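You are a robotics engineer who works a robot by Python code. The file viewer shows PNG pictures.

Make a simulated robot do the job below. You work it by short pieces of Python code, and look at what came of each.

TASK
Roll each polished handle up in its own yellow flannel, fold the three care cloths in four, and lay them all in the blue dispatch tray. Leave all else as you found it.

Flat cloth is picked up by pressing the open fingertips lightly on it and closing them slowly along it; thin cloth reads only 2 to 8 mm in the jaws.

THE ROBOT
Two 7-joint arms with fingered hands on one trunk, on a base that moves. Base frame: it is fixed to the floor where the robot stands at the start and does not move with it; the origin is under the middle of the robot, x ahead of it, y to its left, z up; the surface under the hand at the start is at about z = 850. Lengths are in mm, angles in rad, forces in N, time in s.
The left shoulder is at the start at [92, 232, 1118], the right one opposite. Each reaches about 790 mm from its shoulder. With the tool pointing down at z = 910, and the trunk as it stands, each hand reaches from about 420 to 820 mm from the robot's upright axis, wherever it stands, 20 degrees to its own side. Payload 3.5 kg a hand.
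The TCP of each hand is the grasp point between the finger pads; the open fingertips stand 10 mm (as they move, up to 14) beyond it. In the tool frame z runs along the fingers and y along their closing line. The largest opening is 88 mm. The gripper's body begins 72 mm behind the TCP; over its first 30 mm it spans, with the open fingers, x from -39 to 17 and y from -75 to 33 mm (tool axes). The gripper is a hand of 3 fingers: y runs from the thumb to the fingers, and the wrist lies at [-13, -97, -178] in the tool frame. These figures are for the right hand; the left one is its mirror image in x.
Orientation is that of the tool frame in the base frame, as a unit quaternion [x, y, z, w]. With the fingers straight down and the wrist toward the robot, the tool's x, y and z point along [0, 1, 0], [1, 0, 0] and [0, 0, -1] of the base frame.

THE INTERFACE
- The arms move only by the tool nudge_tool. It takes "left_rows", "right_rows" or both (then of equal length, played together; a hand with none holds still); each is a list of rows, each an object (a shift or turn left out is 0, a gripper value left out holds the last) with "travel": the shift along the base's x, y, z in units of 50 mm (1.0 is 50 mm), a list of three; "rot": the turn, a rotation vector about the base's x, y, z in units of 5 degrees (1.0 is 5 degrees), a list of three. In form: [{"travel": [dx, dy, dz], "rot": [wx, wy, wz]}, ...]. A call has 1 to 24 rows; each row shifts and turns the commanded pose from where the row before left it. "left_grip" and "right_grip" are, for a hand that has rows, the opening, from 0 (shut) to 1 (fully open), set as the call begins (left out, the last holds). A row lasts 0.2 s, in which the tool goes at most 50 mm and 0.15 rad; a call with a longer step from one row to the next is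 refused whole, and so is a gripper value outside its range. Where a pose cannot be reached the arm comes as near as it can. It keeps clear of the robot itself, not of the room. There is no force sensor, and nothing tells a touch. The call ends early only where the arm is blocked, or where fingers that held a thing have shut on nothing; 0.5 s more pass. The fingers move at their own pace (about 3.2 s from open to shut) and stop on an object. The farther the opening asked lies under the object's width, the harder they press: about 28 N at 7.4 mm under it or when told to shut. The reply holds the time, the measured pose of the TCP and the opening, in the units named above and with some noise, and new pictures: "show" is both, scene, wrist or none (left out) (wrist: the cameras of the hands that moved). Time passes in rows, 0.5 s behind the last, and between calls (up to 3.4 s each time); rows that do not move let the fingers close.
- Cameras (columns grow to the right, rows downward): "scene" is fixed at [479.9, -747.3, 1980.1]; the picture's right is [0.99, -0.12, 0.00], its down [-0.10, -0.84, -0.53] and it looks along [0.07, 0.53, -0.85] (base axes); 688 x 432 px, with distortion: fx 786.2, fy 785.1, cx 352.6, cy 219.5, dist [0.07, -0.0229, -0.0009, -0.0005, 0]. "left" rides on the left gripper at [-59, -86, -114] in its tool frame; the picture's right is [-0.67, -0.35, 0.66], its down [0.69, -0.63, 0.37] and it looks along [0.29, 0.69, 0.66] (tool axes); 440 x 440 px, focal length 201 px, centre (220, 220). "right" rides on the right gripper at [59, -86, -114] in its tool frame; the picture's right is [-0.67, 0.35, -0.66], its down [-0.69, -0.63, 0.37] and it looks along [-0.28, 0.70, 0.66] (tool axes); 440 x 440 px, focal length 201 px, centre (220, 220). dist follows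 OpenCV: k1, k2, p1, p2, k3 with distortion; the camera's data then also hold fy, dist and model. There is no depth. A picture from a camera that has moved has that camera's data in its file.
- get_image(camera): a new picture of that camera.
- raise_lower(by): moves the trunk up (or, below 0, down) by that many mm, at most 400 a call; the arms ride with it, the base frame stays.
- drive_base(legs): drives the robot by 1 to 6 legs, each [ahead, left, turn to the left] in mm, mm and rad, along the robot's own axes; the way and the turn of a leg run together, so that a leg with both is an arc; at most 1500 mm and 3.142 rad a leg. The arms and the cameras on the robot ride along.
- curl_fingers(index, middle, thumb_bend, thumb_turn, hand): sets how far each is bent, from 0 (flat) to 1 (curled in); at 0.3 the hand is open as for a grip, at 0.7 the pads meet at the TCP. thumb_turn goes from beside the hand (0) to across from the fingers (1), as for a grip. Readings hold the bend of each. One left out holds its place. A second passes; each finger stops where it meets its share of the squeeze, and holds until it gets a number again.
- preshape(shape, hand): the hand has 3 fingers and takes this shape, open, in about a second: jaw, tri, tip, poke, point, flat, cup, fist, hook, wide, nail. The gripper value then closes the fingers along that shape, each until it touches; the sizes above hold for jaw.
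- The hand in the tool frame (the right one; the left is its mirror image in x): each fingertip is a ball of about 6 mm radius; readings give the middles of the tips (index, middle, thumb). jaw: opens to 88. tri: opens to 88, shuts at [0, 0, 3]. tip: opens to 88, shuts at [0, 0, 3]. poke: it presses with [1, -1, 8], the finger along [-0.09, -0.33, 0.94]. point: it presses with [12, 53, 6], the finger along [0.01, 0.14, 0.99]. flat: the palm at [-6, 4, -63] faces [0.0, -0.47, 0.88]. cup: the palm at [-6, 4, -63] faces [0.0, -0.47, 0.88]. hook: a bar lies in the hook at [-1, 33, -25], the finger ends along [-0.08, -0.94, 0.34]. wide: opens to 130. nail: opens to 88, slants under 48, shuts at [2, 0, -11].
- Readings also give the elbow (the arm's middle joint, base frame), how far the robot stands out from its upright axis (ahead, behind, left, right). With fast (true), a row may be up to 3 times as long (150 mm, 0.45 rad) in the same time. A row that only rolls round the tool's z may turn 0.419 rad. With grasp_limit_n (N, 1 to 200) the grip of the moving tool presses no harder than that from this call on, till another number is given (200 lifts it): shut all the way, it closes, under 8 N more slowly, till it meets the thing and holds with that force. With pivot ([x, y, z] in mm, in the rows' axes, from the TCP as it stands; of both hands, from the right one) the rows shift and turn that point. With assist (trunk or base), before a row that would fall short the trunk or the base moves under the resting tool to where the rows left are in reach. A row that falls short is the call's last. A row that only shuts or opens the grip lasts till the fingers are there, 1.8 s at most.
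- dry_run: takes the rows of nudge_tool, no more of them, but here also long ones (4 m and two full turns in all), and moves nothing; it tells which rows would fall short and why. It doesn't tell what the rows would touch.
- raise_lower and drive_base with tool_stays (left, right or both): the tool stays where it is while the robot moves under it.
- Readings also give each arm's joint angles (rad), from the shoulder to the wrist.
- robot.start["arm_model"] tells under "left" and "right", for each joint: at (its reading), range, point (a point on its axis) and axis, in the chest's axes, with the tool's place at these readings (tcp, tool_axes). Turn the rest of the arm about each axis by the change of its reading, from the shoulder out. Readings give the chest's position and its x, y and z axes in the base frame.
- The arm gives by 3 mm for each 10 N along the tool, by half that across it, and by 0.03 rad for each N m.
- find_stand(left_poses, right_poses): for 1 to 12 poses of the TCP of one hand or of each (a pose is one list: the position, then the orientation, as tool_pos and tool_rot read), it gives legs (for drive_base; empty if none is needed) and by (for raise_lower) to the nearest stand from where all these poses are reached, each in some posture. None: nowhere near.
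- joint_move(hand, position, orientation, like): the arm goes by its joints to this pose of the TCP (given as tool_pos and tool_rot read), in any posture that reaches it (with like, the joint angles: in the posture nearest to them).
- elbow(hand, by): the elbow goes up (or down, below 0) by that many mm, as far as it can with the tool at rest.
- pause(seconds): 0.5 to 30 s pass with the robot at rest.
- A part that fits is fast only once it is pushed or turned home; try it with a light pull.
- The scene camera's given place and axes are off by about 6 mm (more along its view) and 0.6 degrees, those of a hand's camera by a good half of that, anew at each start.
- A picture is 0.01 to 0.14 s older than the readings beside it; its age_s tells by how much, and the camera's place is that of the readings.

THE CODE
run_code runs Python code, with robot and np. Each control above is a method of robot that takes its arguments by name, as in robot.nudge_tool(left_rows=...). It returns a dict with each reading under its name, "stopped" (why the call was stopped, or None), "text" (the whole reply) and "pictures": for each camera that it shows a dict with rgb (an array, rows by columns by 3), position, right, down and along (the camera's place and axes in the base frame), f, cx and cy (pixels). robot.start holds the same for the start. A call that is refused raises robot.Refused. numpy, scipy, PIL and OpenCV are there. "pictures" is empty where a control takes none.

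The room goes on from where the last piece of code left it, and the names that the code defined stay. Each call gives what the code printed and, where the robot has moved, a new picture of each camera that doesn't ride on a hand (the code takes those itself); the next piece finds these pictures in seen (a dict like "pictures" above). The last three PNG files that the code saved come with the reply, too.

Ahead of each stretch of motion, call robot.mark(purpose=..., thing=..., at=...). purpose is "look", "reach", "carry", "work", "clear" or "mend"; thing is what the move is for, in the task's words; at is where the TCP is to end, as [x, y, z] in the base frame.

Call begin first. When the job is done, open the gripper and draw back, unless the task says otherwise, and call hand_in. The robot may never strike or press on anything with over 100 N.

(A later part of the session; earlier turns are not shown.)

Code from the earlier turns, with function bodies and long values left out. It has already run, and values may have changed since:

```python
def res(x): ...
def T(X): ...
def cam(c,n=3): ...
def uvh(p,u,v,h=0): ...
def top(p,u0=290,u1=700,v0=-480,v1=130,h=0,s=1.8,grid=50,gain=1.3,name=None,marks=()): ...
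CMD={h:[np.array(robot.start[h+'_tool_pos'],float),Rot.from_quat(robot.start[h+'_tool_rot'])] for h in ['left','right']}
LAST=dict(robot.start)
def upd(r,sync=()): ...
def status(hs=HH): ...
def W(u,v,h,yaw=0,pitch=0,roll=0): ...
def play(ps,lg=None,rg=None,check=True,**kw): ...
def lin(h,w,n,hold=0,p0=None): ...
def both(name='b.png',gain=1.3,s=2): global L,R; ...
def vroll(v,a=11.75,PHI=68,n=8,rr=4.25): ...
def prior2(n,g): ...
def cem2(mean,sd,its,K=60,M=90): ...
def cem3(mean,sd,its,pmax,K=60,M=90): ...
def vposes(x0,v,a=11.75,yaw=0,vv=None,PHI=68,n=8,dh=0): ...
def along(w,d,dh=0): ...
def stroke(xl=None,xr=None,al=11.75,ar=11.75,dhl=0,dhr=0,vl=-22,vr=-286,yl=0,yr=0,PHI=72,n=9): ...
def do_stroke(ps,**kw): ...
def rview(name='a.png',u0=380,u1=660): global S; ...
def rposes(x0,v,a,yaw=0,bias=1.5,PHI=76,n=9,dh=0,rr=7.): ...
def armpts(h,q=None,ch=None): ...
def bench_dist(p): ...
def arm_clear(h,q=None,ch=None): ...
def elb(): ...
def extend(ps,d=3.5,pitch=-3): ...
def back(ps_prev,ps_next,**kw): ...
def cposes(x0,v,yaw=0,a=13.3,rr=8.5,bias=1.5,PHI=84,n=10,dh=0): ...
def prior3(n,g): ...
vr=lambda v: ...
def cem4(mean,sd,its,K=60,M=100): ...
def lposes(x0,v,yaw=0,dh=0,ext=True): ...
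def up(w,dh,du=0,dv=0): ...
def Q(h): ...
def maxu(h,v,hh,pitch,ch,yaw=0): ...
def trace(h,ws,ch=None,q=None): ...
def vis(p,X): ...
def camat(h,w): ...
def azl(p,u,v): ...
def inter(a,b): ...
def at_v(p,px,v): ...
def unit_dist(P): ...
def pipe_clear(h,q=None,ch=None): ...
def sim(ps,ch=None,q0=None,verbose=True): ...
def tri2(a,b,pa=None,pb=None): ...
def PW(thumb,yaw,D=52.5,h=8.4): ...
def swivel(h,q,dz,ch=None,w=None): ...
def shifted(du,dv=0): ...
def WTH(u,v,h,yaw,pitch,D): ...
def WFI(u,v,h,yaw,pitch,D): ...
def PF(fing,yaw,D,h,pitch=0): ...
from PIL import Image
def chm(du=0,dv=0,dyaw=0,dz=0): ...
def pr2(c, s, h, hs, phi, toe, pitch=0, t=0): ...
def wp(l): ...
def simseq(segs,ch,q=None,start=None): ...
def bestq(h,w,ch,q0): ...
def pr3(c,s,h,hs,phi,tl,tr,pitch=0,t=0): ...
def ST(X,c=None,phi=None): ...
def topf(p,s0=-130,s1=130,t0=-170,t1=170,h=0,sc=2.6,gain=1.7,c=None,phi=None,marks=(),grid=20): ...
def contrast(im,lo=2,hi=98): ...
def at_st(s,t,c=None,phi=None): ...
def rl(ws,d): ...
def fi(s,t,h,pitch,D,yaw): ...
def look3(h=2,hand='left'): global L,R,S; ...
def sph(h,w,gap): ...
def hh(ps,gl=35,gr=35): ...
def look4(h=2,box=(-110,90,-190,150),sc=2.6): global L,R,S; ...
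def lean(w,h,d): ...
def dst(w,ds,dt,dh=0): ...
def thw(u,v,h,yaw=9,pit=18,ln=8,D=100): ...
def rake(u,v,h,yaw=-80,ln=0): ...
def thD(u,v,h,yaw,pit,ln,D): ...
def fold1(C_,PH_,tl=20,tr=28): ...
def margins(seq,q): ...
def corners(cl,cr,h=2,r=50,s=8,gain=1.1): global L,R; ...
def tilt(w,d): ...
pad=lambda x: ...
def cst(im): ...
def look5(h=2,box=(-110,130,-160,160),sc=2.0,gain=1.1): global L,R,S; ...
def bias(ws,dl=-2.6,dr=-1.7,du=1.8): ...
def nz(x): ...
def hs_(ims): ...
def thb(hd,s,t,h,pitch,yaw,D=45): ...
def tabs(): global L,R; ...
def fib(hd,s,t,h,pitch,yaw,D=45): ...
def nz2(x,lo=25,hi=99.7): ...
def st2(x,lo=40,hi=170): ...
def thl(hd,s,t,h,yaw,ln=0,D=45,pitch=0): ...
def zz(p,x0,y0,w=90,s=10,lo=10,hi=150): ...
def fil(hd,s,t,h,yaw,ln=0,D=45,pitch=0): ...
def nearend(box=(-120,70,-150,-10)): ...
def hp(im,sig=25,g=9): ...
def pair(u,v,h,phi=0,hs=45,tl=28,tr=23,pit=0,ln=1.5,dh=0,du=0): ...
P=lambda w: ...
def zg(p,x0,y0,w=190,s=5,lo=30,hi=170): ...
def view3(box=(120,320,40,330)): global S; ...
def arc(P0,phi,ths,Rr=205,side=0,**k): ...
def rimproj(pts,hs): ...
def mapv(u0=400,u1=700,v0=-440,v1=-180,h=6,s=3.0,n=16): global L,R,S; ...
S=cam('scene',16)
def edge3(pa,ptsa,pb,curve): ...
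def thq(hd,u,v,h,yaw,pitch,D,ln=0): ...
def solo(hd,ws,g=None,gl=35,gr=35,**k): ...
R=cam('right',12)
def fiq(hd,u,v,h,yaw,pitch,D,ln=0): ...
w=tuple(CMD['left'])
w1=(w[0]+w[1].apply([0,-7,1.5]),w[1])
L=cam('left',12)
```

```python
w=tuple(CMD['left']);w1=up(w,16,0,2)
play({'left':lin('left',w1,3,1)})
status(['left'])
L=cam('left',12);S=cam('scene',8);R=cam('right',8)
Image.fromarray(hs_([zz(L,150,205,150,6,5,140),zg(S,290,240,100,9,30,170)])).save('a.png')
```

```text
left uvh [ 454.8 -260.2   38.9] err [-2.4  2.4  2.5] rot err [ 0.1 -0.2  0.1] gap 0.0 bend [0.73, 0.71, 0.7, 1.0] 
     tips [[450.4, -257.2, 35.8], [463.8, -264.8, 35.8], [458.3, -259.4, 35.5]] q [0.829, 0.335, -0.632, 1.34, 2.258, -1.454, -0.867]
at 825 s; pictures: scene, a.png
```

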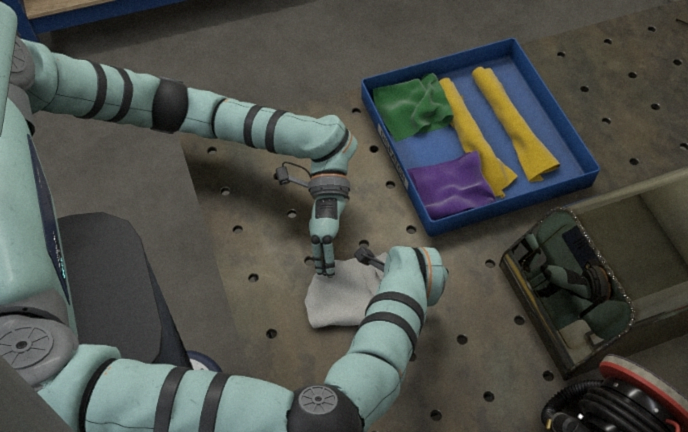

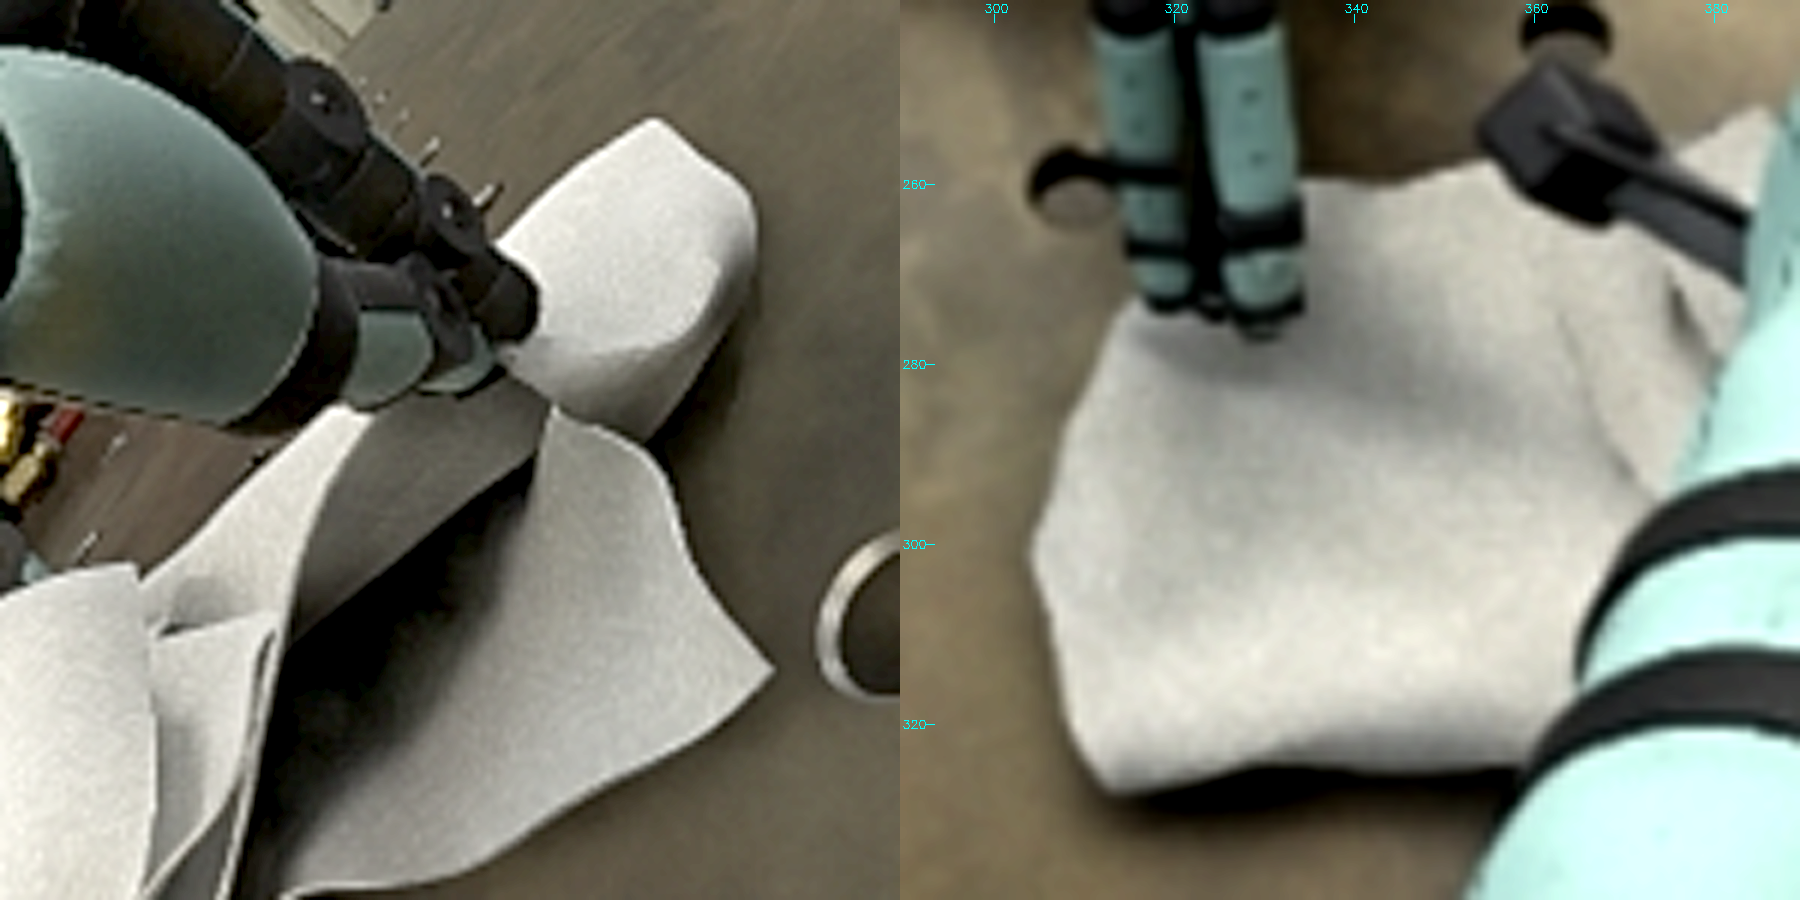

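```python
w=tuple(CMD['left']);w1=up(w,20,-2,2)
play({'left':lin('left',w1,3,1)})
status(['left'])
L=cam('left',12);S=cam('scene',8);R=cam('right',8)
Image.fromarray(hs_([zz(L,150,205,180,5,5,140),zg(S,290,240,100,9,30,170)])).save('a.png');both('b.png',gain=1.2)
```

```text
left uvh [ 453.3 -258.5   58.5] err [-1.9  2.1  2.1] rot err [ 0.1 -0.2  0.1] gap 0.0 bend [0.73, 0.71, 0.7, 1.0] 
     tips [[448.8, -255.5, 55.4], [462.2, -263.1, 55.4], [456.7, -257.7, 55.1]] q [0.845, 0.361, -0.628, 1.398, 2.264, -1.447, -0.812]
at 828 s; pictures: scene, a.png, b.png
```

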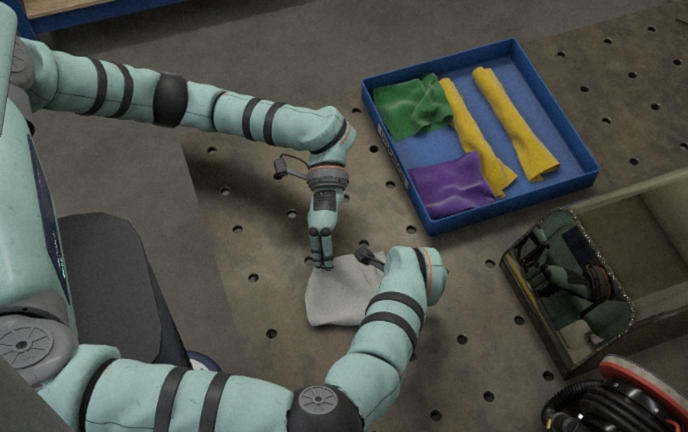

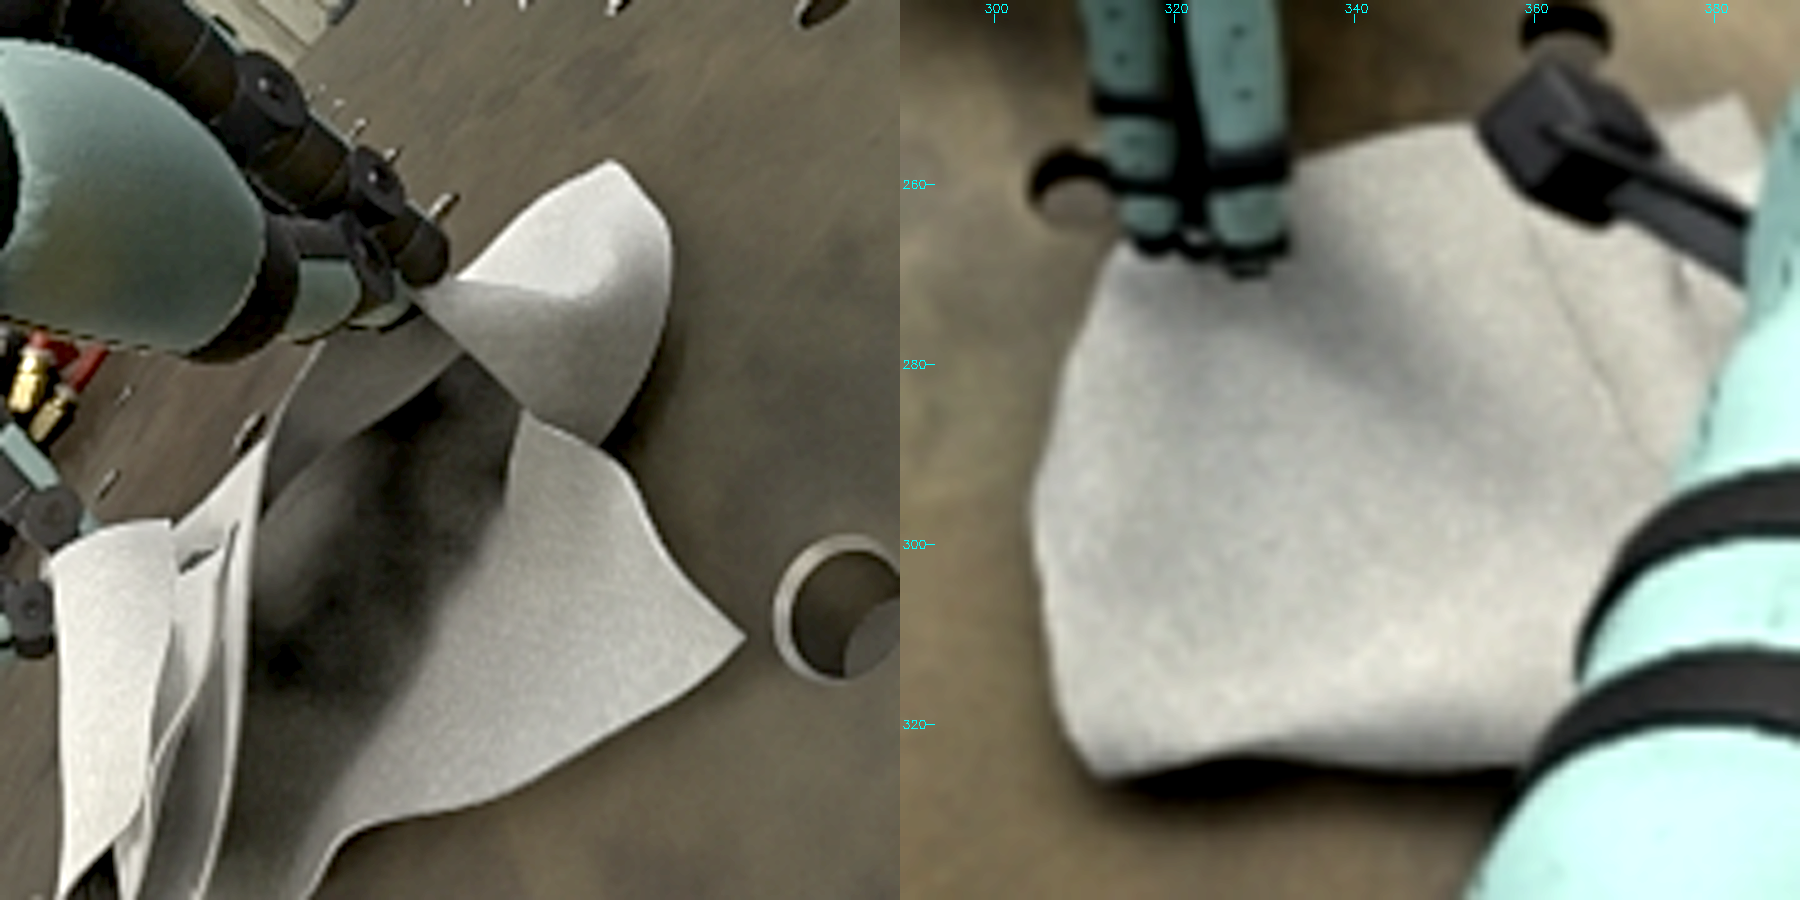

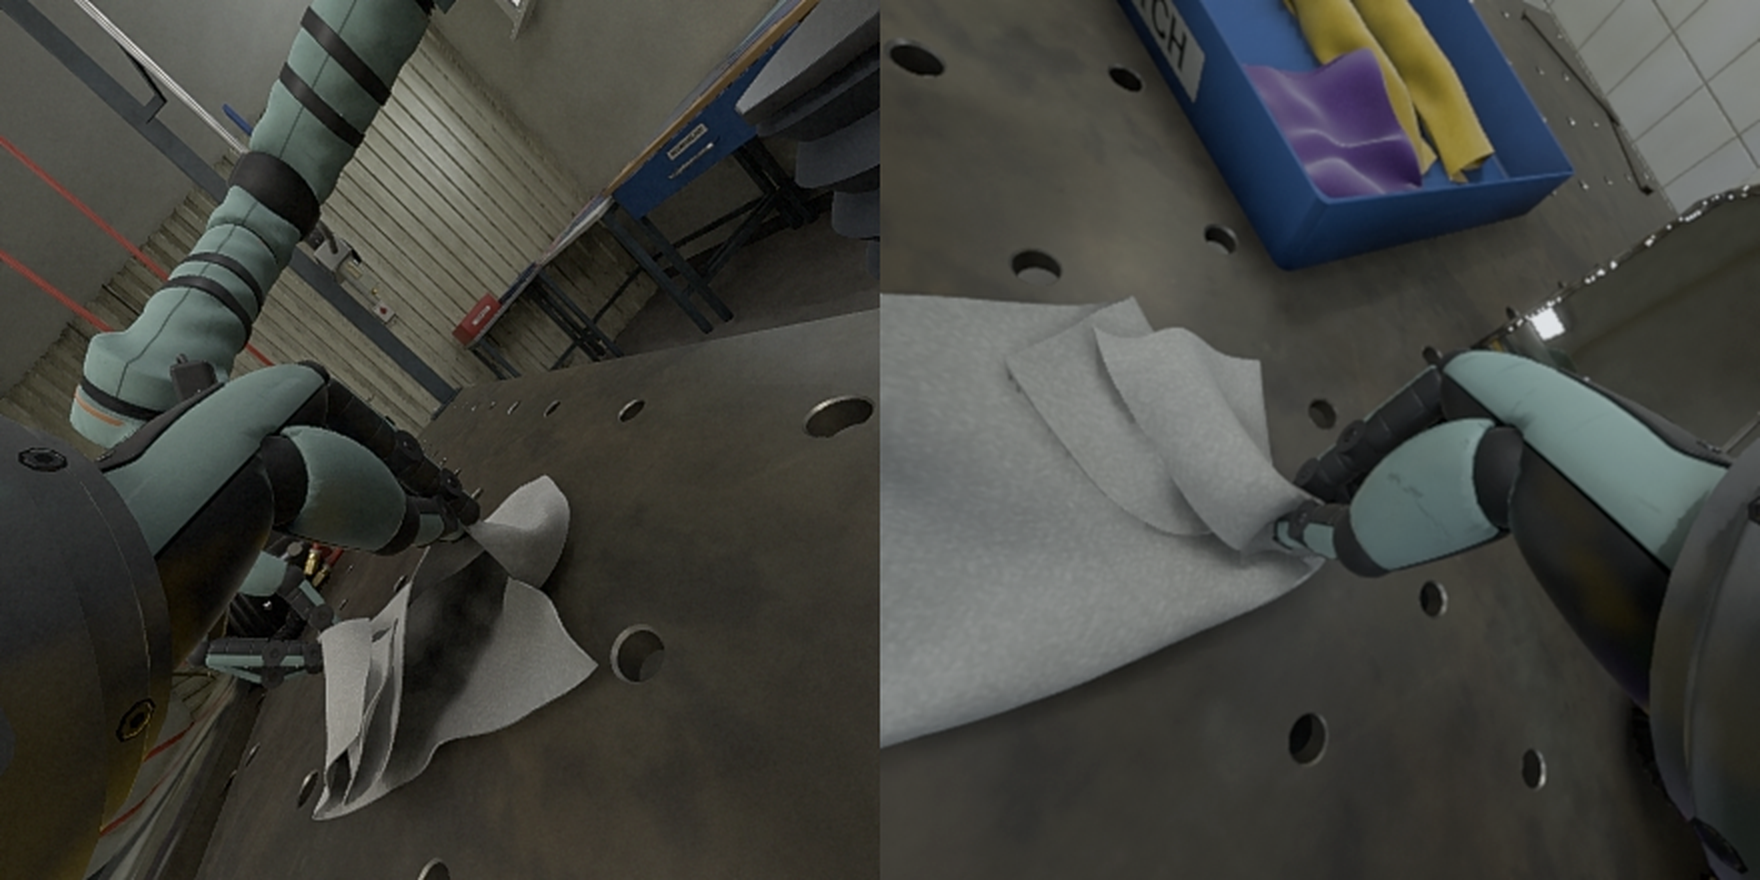

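```python
w=tuple(CMD['left']);w1=up(w,24,2,0)
ps=solo('left',[w1],gl=0,gr=0,v=10)
play(ps)
status(['left'])
L=cam('left',12);S=cam('scene',8);R=cam('right',8)
Image.fromarray(hs_([zz(L,150,215,180,5,5,140),zg(S,290,235,100,9,30,170)])).save('a.png');both('b.png',gain=1.2)
```

```text
hh (np.float64(51.2), 3, 5, 0)
left 4 err 0 margin 0.59 bench 119 pipe 677 dq 0.03 q [ 0.88  0.35 -0.6   1.39  2.27 -1.48 -0.76] elbow [306.  87. 128.]
left uvh [ 455.2 -258.5   82.9] err [-2.   2.2  2.5] rot err [ 0.1 -0.2  0.1] gap 0.0 bend [0.73, 0.71, 0.7, 1.0] 
     tips [[450.8, -255.4, 79.8], [464.2, -263.1, 79.8], [458.7, -257.6, 79.5]] q [0.878, 0.382, -0.623, 1.436, 2.279, -1.447, -0.754]
at 829 s; pictures: scene, a.png, b.png
```

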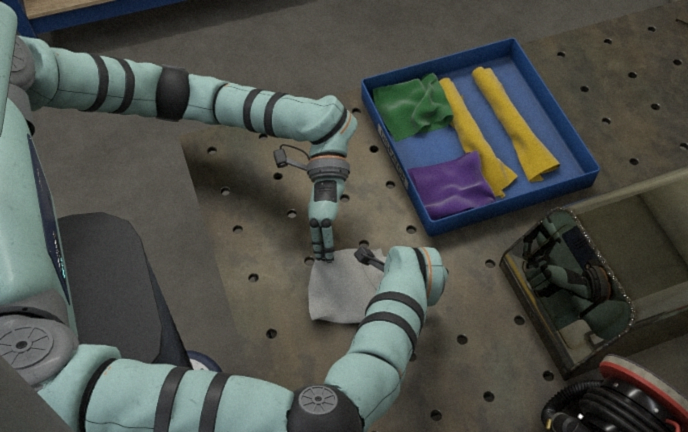

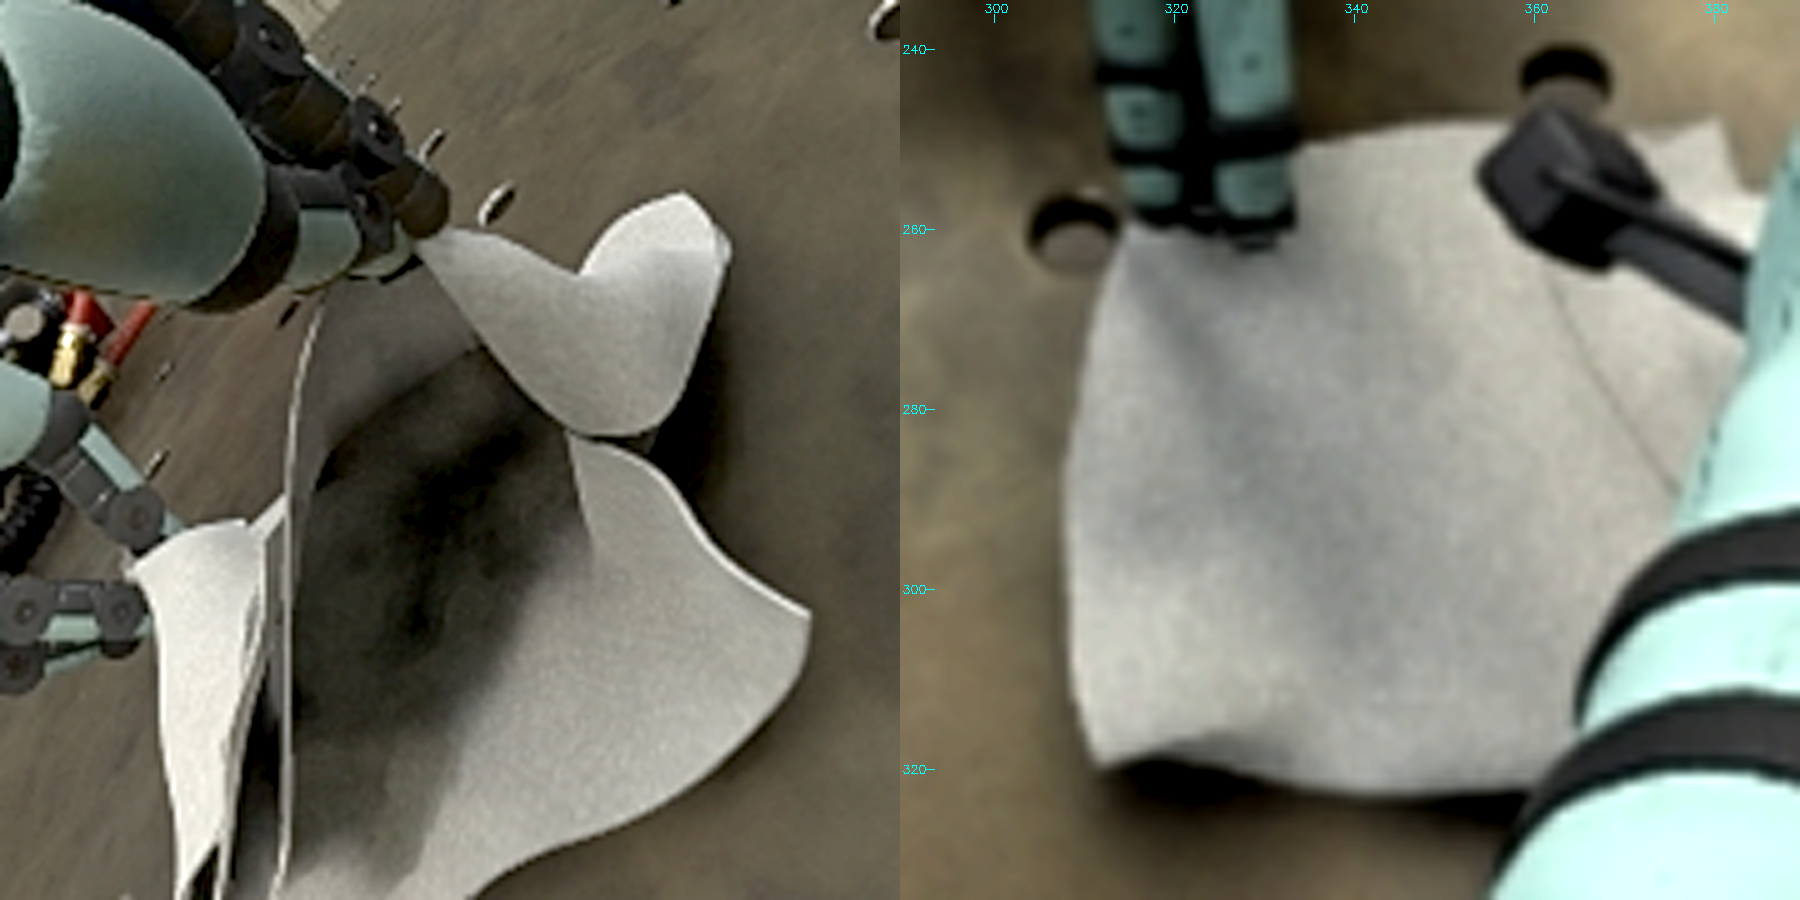

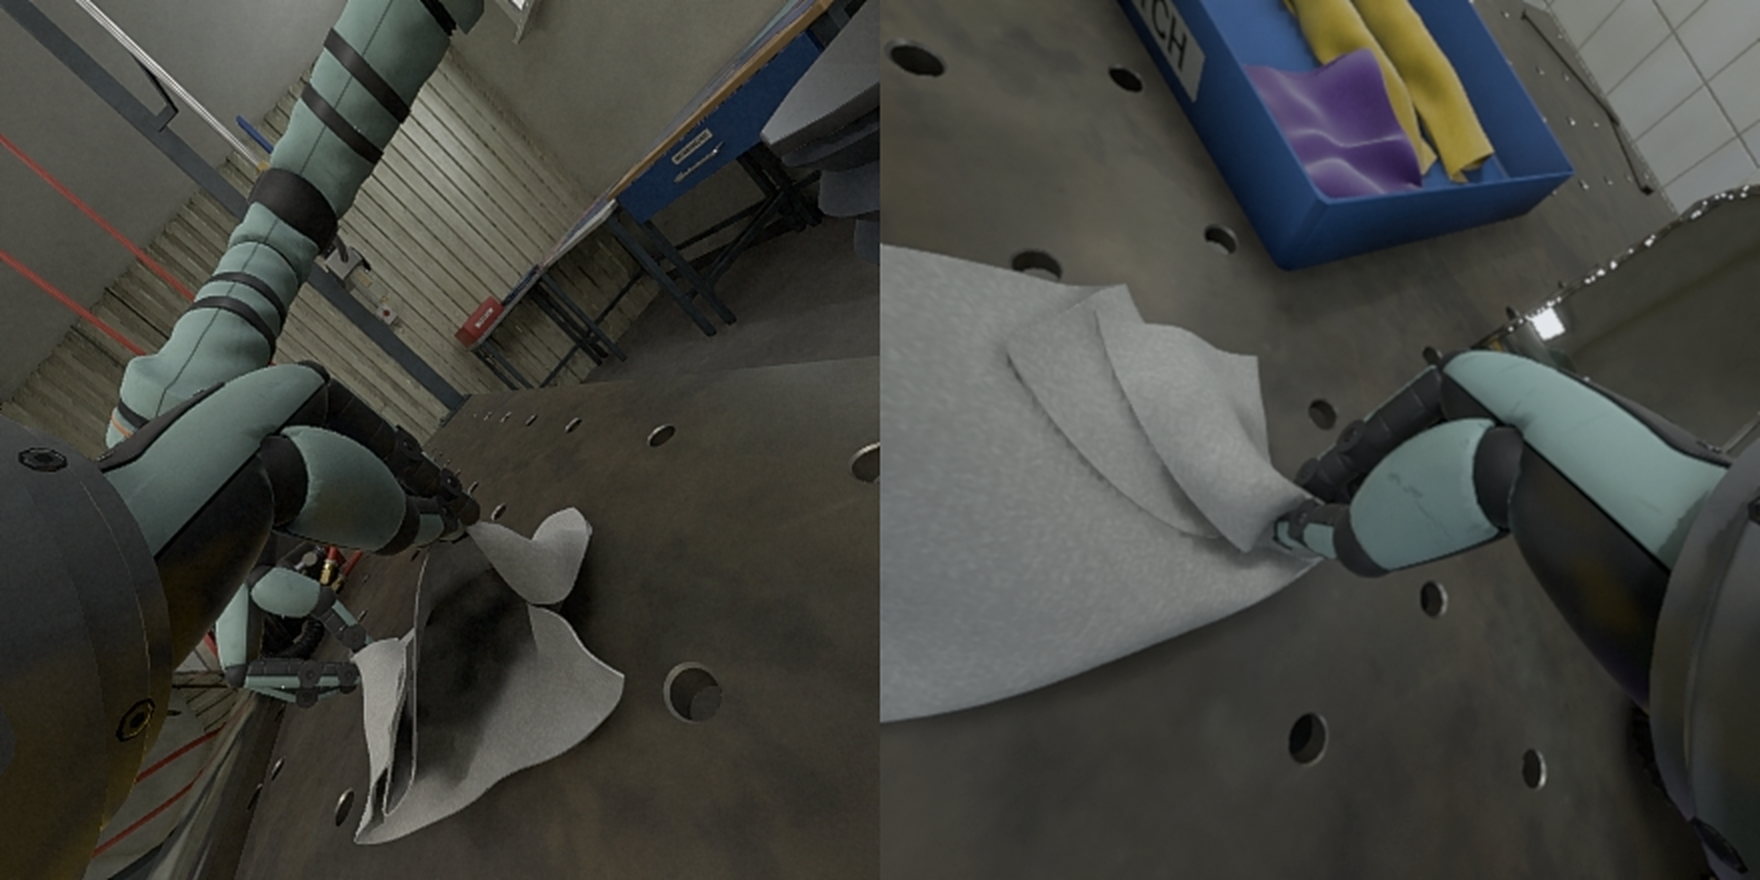

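```python
L=cam('left',30);S=cam('scene',16)
print(T(L['position']))
Image.fromarray(hs_([zz(L,225,240,95,10,5,130),zz(L,255,285,45,20,5,90)])).save('a.png')
for px in [(233,264),(274,302),(281,300),(296,265),(286,254),(264,302),(280,308),(312,338)]:
    print(px,[uvh(L,*px,h).round().tolist() for h in (2,15,30,45)])
```

```text
[ 443.22 -110.42  128.04]
(233, 264) [[479.0, -454.0, 2.0], [475.0, -419.0, 15.0], [471.0, -378.0, 30.0], [467.0, -337.0, 45.0]]
(274, 302) [[465.0, -294.0, 2.0], [463.0, -275.0, 15.0], [460.0, -254.0, 30.0], [457.0, -232.0, 45.0]]
(281, 300) [[458.0, -288.0, 2.0], [457.0, -270.0, 15.0], [455.0, -249.0, 30.0], [453.0, -228.0, 45.0]]
(296, 265) [[421.0, -307.0, 2.0], [423.0, -287.0, 15.0], [426.0, -263.0, 30.0], [429.0, -240.0, 45.0]]
(286, 254) [[416.0, -338.0, 2.0], [419.0, -314.0, 15.0], [422.0, -287.0, 30.0], [425.0, -260.0, 45.0]]
(264, 302) [[473.0, -307.0, 2.0], [470.0, -287.0, 15.0], [467.0, -264.0, 30.0], [463.0, -240.0, 45.0]]
(280, 308) [[464.0, -282.0, 2.0], [462.0, -264.0, 15.0], [459.0, -244.0, 30.0], [457.0, -223.0, 45.0]]
(312, 338) [[460.0, -235.0, 2.0], [458.0, -222.0, 15.0], [456.0, -207.0, 30.0], [454.0, -192.0, 45.0]]
at 829 s; pictures: a.png
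```

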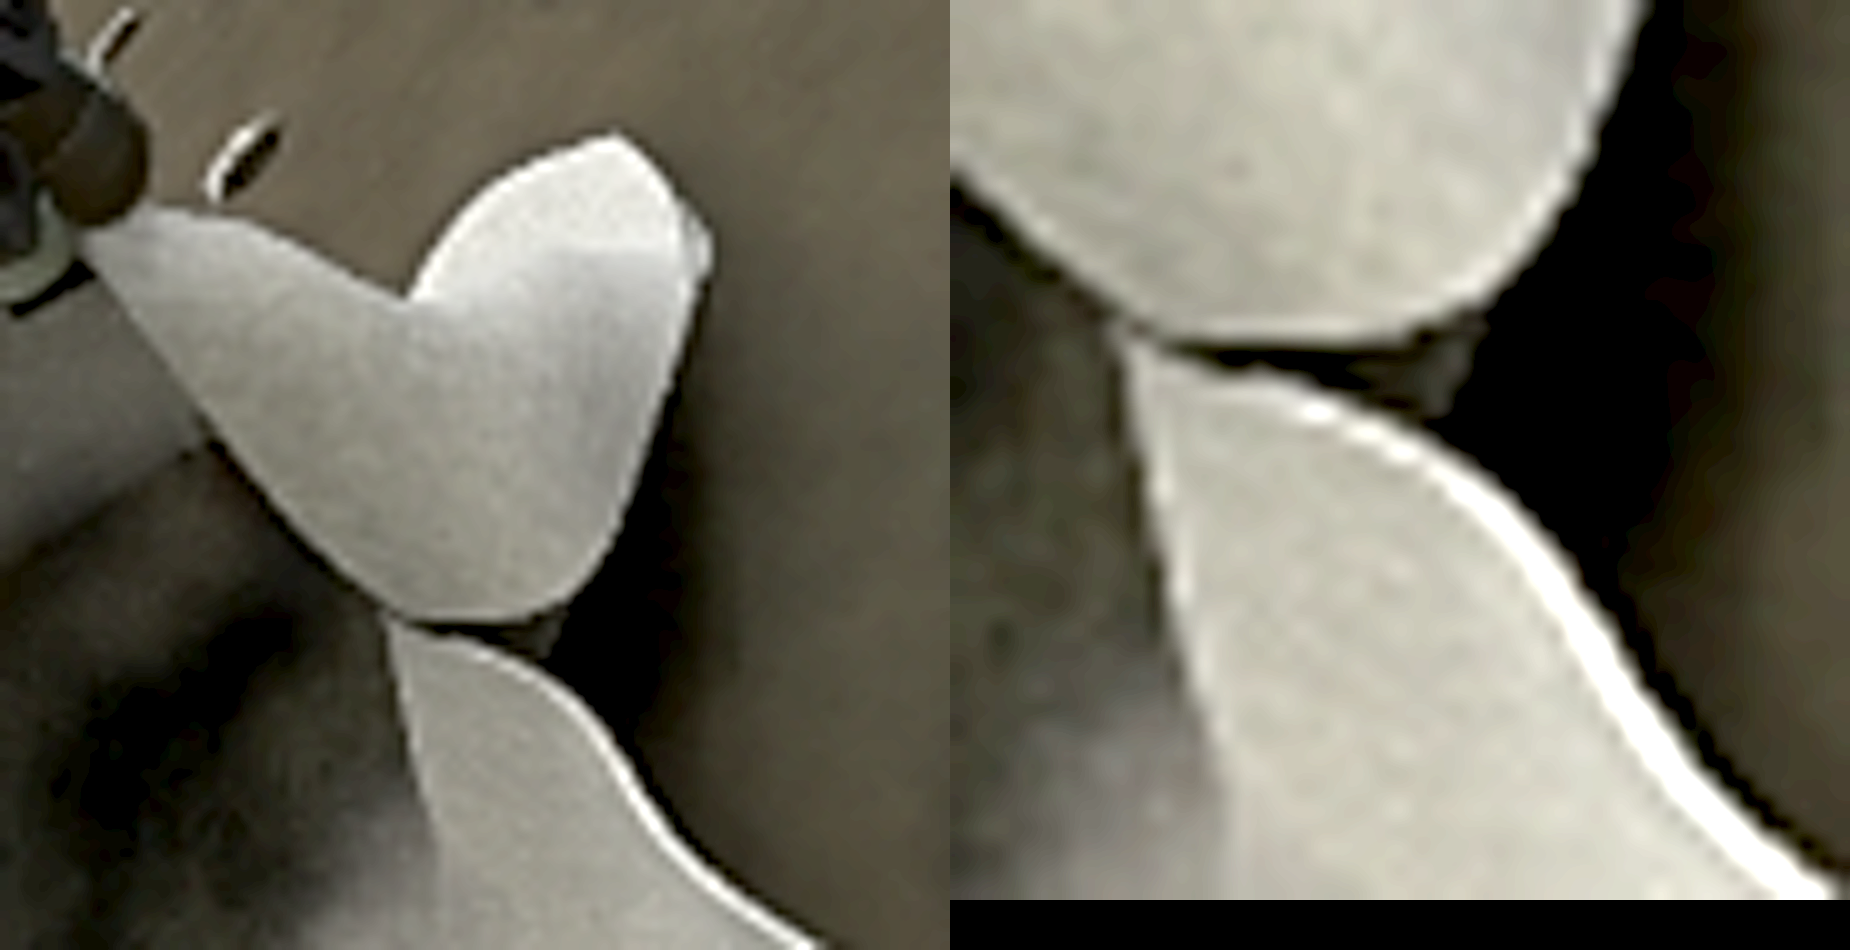

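```python
R=cam('right',16)
print('inner spine',tri2((194,408),(123.5,143)),'outer spine',tri2((178,420),(187.5,178)))
print('Rcam',T(R['position']))
w=tuple(CMD['left']);print(T(w[0]))
for (u,v,h,y,p) in [(452,-275,105,-70,34),(452,-275,105,-60,34),(452,-275,105,-75,45),(445,-275,105,-60,45)]:
    ps=solo('left',[W(u,v,h,y,p)],gl=0,gr=0,v=10,w=6)
    print(T(ps['left'][-1][0]+ps['left'][-1][1].apply([-59,-86,-114])))
```

```text
inner spine (array([ 558.4, -246.1,   29. ]), 2.2) outer spine (array([ 602.4, -279. ,    9.3]), 2.0)
Rcam [ 507.93 -330.77  164.78]
[ 457.22 -260.64   80.43]
hh (np.float64(31.1), 7, 5, 0)
left 8 err 0 margin 0.55 bench 98 pipe 654 dq 0.18 q [ 0.65  0.39 -0.63  1.96  1.21 -0.97  0.03] elbow [251. 115.  85.]
[ 350.37 -168.28  151.42]
hh (np.float64(30.7), 8, 5, 0)
left 9 err 0 margin 0.47 bench 91 pipe 644 dq 0.22 q [ 0.56  0.31 -0.62  2.04  0.91 -1.05  0.26] elbow [228.  96.  65.]
[ 333.38 -187.55  151.42]
hh (np.float64(39.9), 6, 5, 0)
left 7 err 0 margin 0.64 bench 80 pipe 670 dq 0.14 q [ 0.54  0.33 -0.54  1.88  1.51 -0.85 -0.44] elbow [223. 107.  64.]
[ 358.41 -153.67  124.8 ]
hh (np.float64(44.6), 9, 5, 0)
left 10 err 0 margin 0.47 bench 79 pipe 656 dq 0.19 q [ 0.37  0.21 -0.54  2.04  0.95 -0.85 -0.1 ] elbow [172.  77.  35.]
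[ 323.19 -182.03  124.8 ]
at 829 s; pictures: none, as the robot has not moved
```

```python
w1=W(456,-272,102,-72,32)
robot.mark(purpose='mend',thing='white care cloth',at=w1[0].round().tolist())
ps=solo('left',[w1],gl=0,gr=0,v=10,w=6);play(ps)
status(['left'])
L=cam('left',16);S=cam('scene',8);R=cam('right',8)
Image.fromarray(hs_([zz(L,130,215,200,5,5,150),zg(S,290,230,100,10,30,170)])[:,:2000]).save('a.png');both('b.png',gain=1.2)
```

```text
hh (np.float64(30.3), 7, 5, 0)
left 8 err 0 margin 0.59 bench 104 pipe 656 dq 0.17 q [ 0.69  0.42 -0.64  1.93  1.29 -0.99  0.  ] elbow [262. 120.  95.]
left uvh [ 454.1 -269.7  104.8] err [-1.9  2.3  2.8] rot err [-0.2 -0.   0.3] gap 0.0 bend [0.75, 0.69, 0.7, 1.0] 
     tips [[446.8, -261.7, 100.5], [466.7, -272.3, 102.1], [459.0, -267.4, 103.2]] q [0.674, 0.419, -0.628, 1.955, 1.279, -1.002, 0.021]
at 832 s; pictures: scene, a.png, b.png
```

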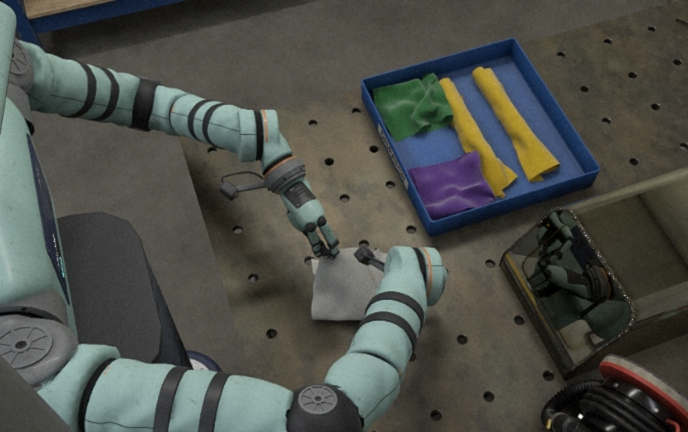

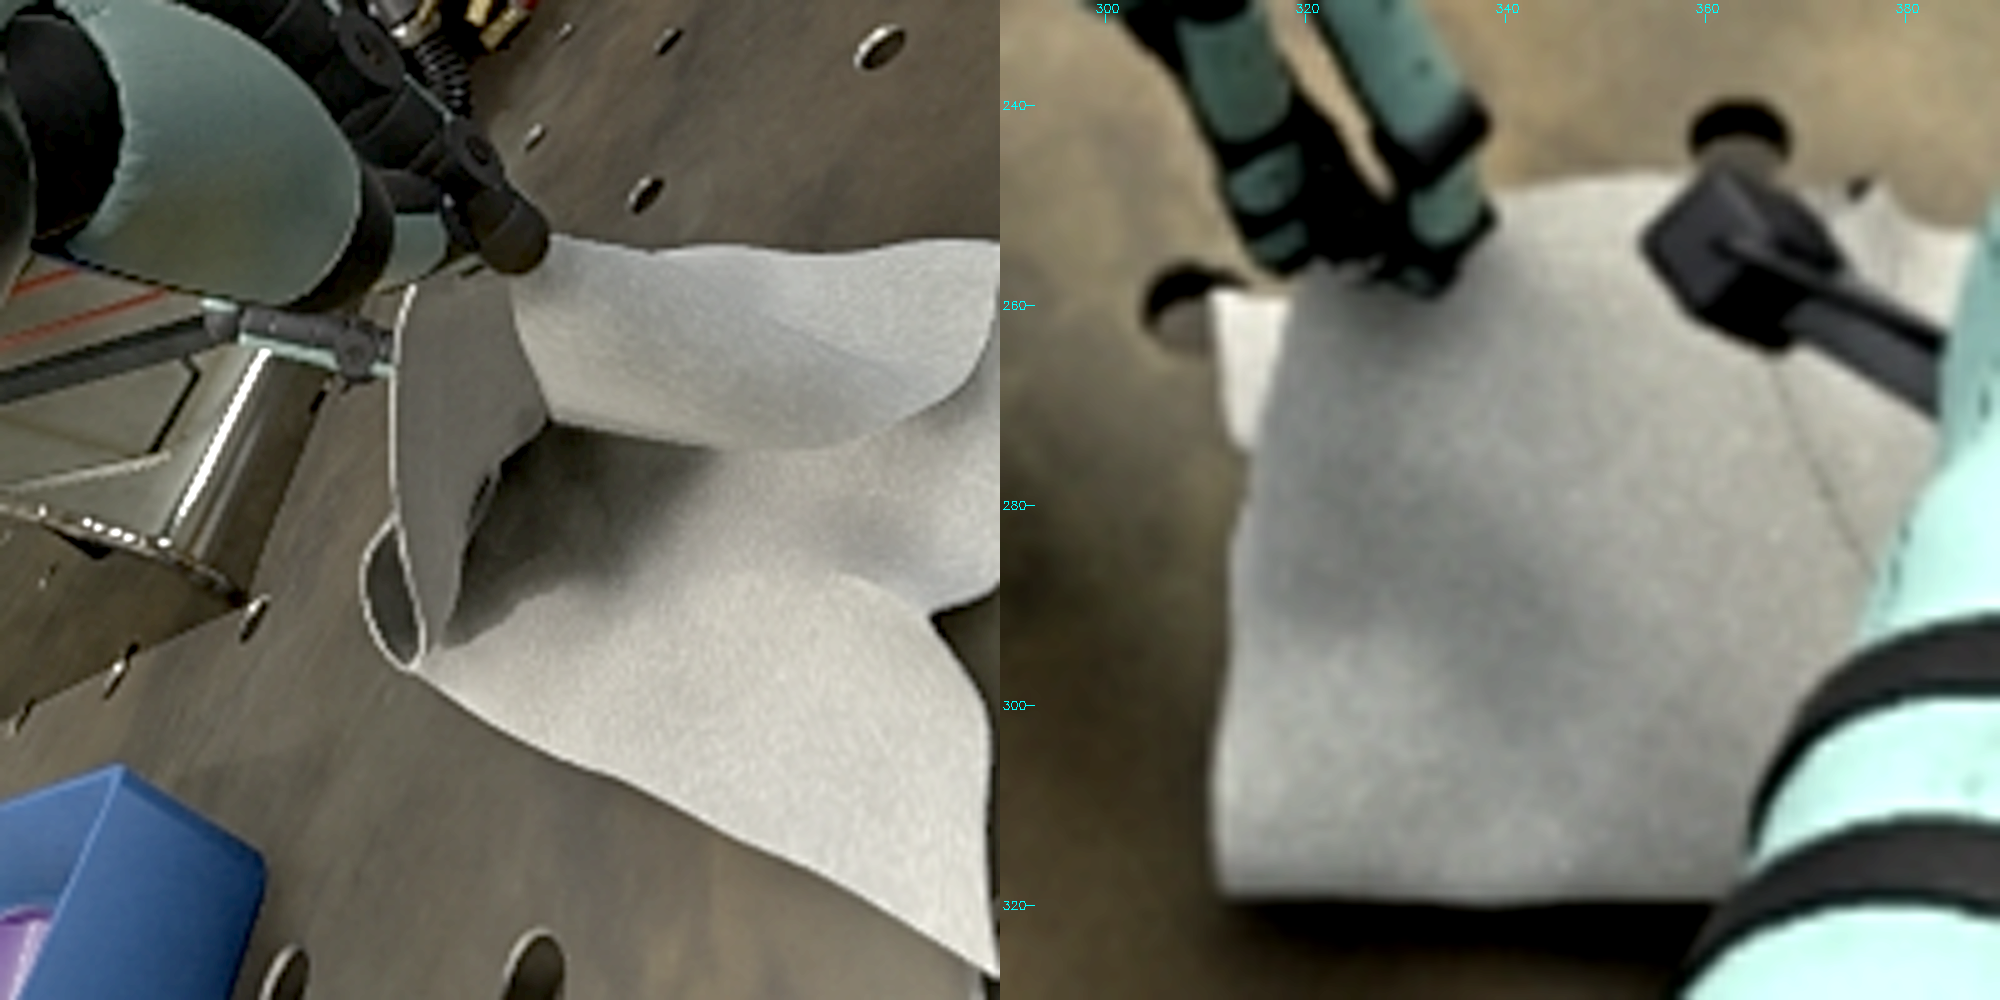

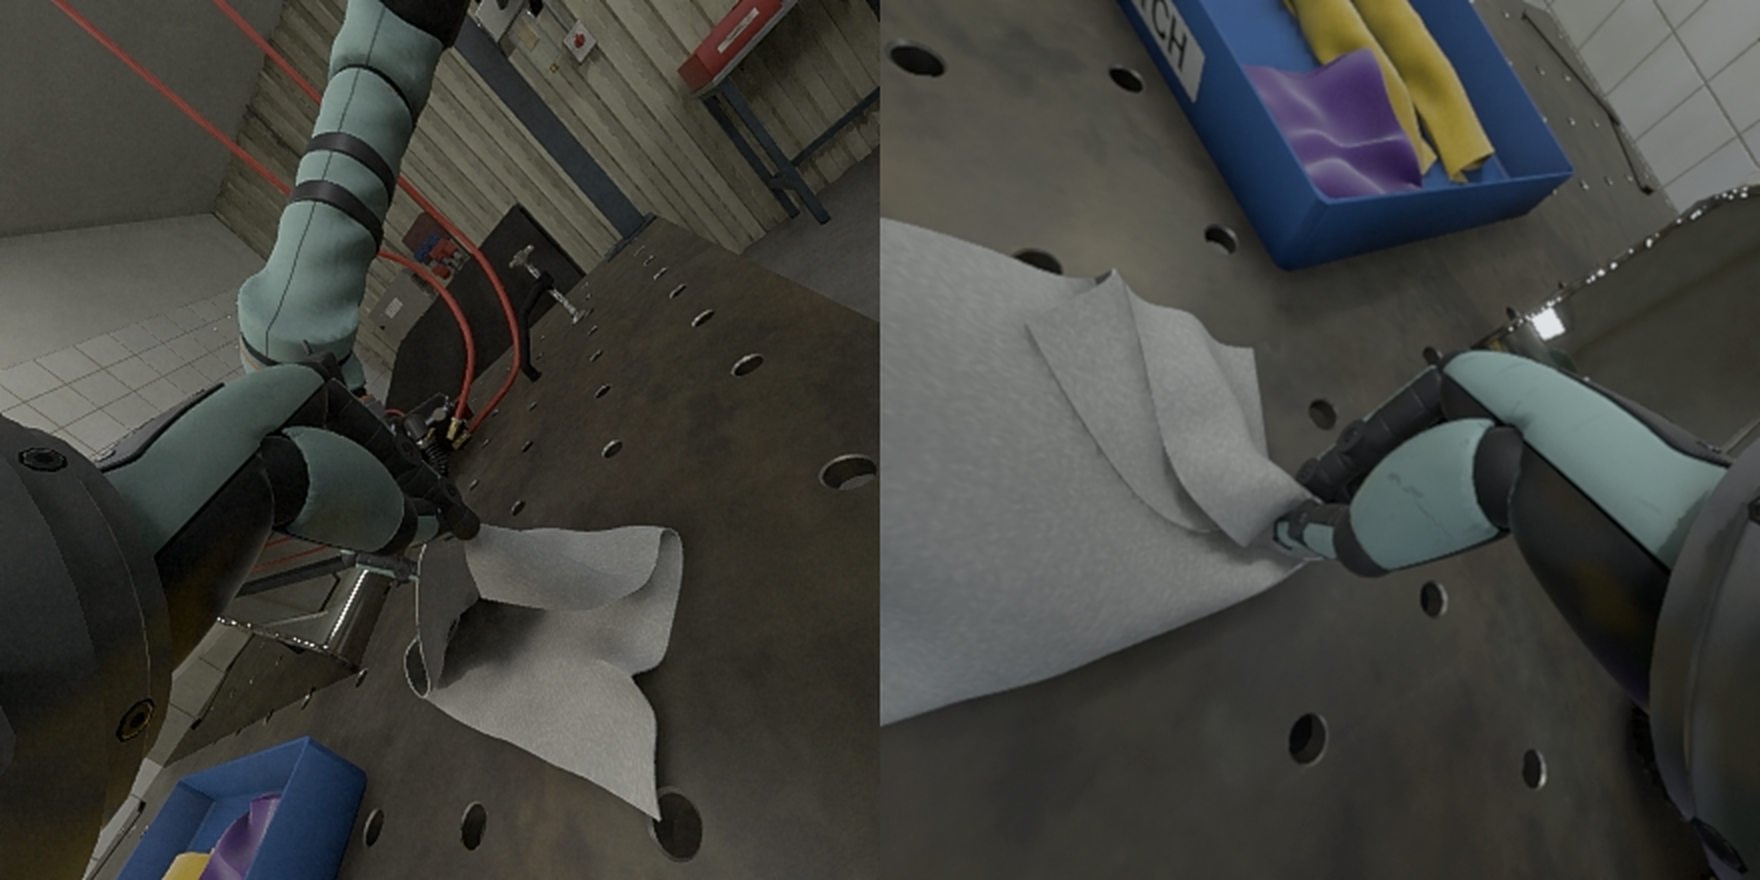

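```python
P=np.array([457,-266,101.])
for h in range(50,100,5):
    x=uvh(L,240.5,299.5,h);print(h,x.round(),np.linalg.norm(x-P).round())
print('A1',uvh(L,329,410,2).round(),'M1',uvh(L,341,268,2).round(),uvh(L,333,264,25).round(),'hem',[uvh(L,*p,2).round().tolist() for p in [(290,388),(250,369),(213,348),(317,337),(334,328)]])
print('spine in',tri2((209,320),(117,135)),'out',tri2((212,349),(187,174)))
k=dict(u0=380,u1=640,v0=-420,v1=-160,h=2,s=3.2,grid=20,gain=1.0,marks=[])
Image.fromarray(hs_([nz(top(L,**k)),nz(top(R,**k))])).save('c.png')
```

```text
50 [ 501. -283.   50.] 70.0
55 [ 494. -277.   55.] 60.0
60 [ 488. -271.   60.] 51.0
65 [ 481. -265.   65.] 43.0
70 [ 474. -259.   70.] 36.0
75 [ 467. -254.   75.] 30.0
80 [ 460. -248.   80.] 28.0
85 [ 453. -242.   85.] 29.0
90 [ 446. -236.   90.] 34.0
95 [ 439. -230.   95.] 41.0
A1 [ 452. -215.    2.] M1 [ 419. -319.    2.] [ 415. -303.   25.] hem [[482.0, -228.0, 2.0], [529.0, -246.0, 2.0], [605.0, -280.0, 2.0], [454.0, -261.0, 2.0], [438.0, -265.0, 2.0]]
spine in (array([ 542.2, -264.8,   60.4]), 6.2) out (array([ 605.3, -275.4,    6. ]), 3.2)
at 832 s; pictures: c.png
```

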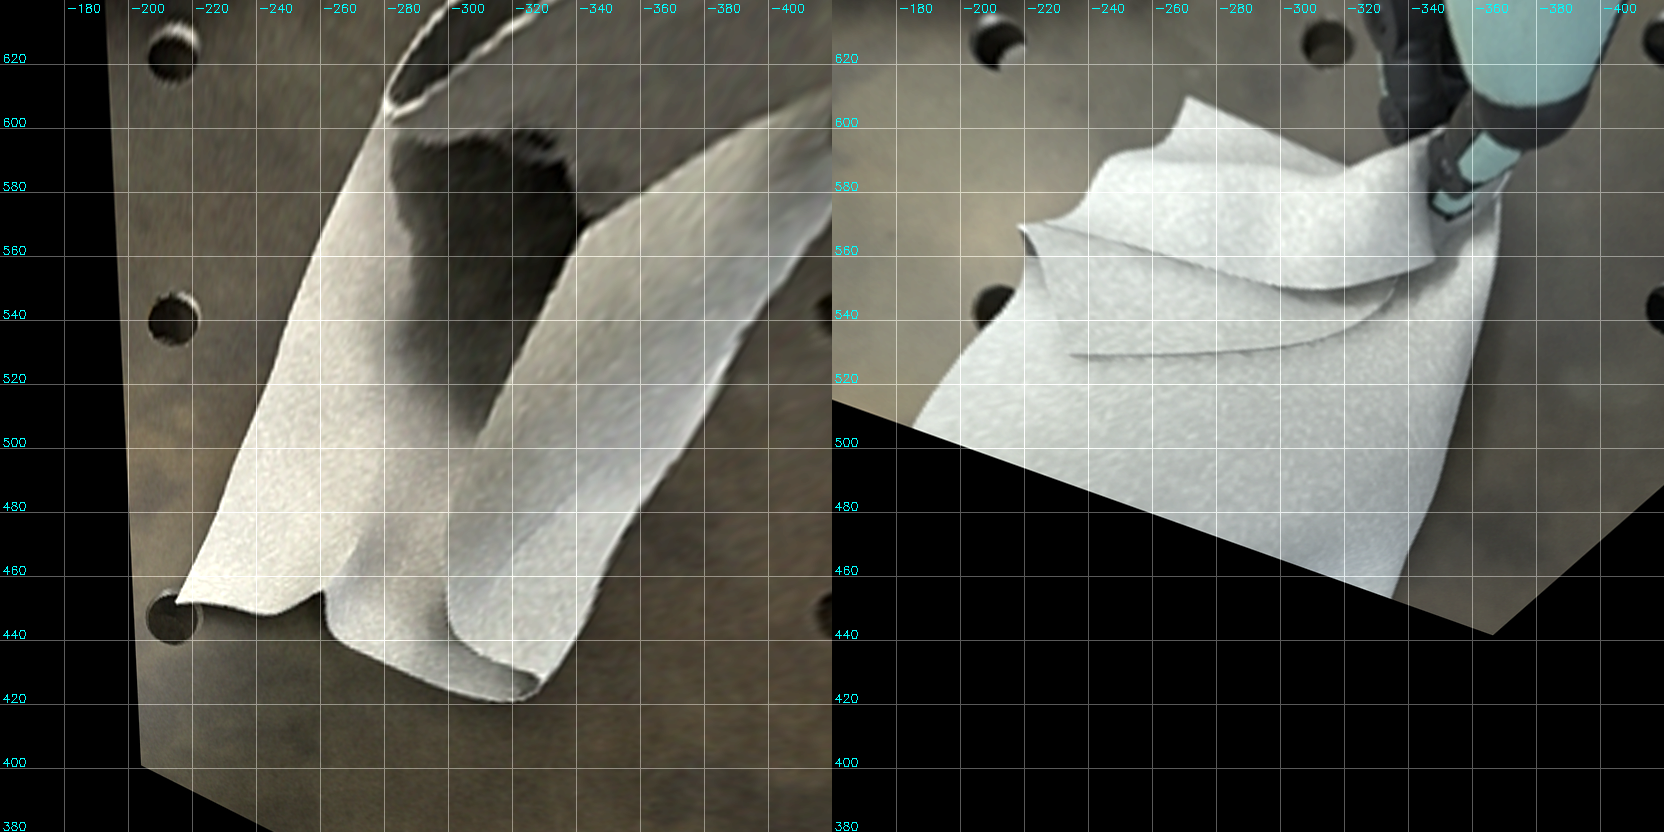

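```python
print(LAST['left_fingertips'])
w1=W(478,-256,72,-84,40)
robot.mark(purpose='mend',thing='white care cloth',at=w1[0].round().tolist())
ps=solo('left',[w1],gl=0,gr=0,v=12,w=6);play(ps)
L=cam('left',8);im1=zz(L,150,215,200,5,5,150)
r=upd(robot.curl_fingers(index=0.64,hand='left'));print(r['stopped'])
status(['left']);print(LAST['left_fingertips'])
L=cam('left',16);S=cam('scene',8);R=cam('right',8)
Image.fromarray(hs_([im1,zz(L,150,215,200,5,5,150)])[:,:2000]).save('a.png');both('b.png',gain=1.2)
```

```text
[[-4.4, -10.7, -1.6], [11.1, 4.0, 5.7], [5.3, -1.4, 1.0]]
hh (np.float64(32.9), 0, 5, 0)
left 5 err 0 margin 0.63 bench 96 pipe 662 dq 0.19 q [ 0.68  0.42 -0.59  1.63  1.91 -0.96 -0.71] elbow [259. 121.  95.]
None
left uvh [ 476.  -253.3   74.4] err [-2.   2.7  2.4] rot err [-0.  -0.1  0.5] gap 0.0 bend [0.73, 0.66, 0.7, 1.0] 
     tips [[470.4, -255.6, 75.3], [487.6, -260.3, 73.6], [481.5, -253.7, 75.6]] q [0.661, 0.424, -0.578, 1.672, 1.88, -0.965, -0.679]
[[-5.9, 1.9, 0.4], [10.7, 5.8, 6.0], [5.4, 1.6, -0.2]]
at 835 s; pictures: scene, a.png, b.png
```

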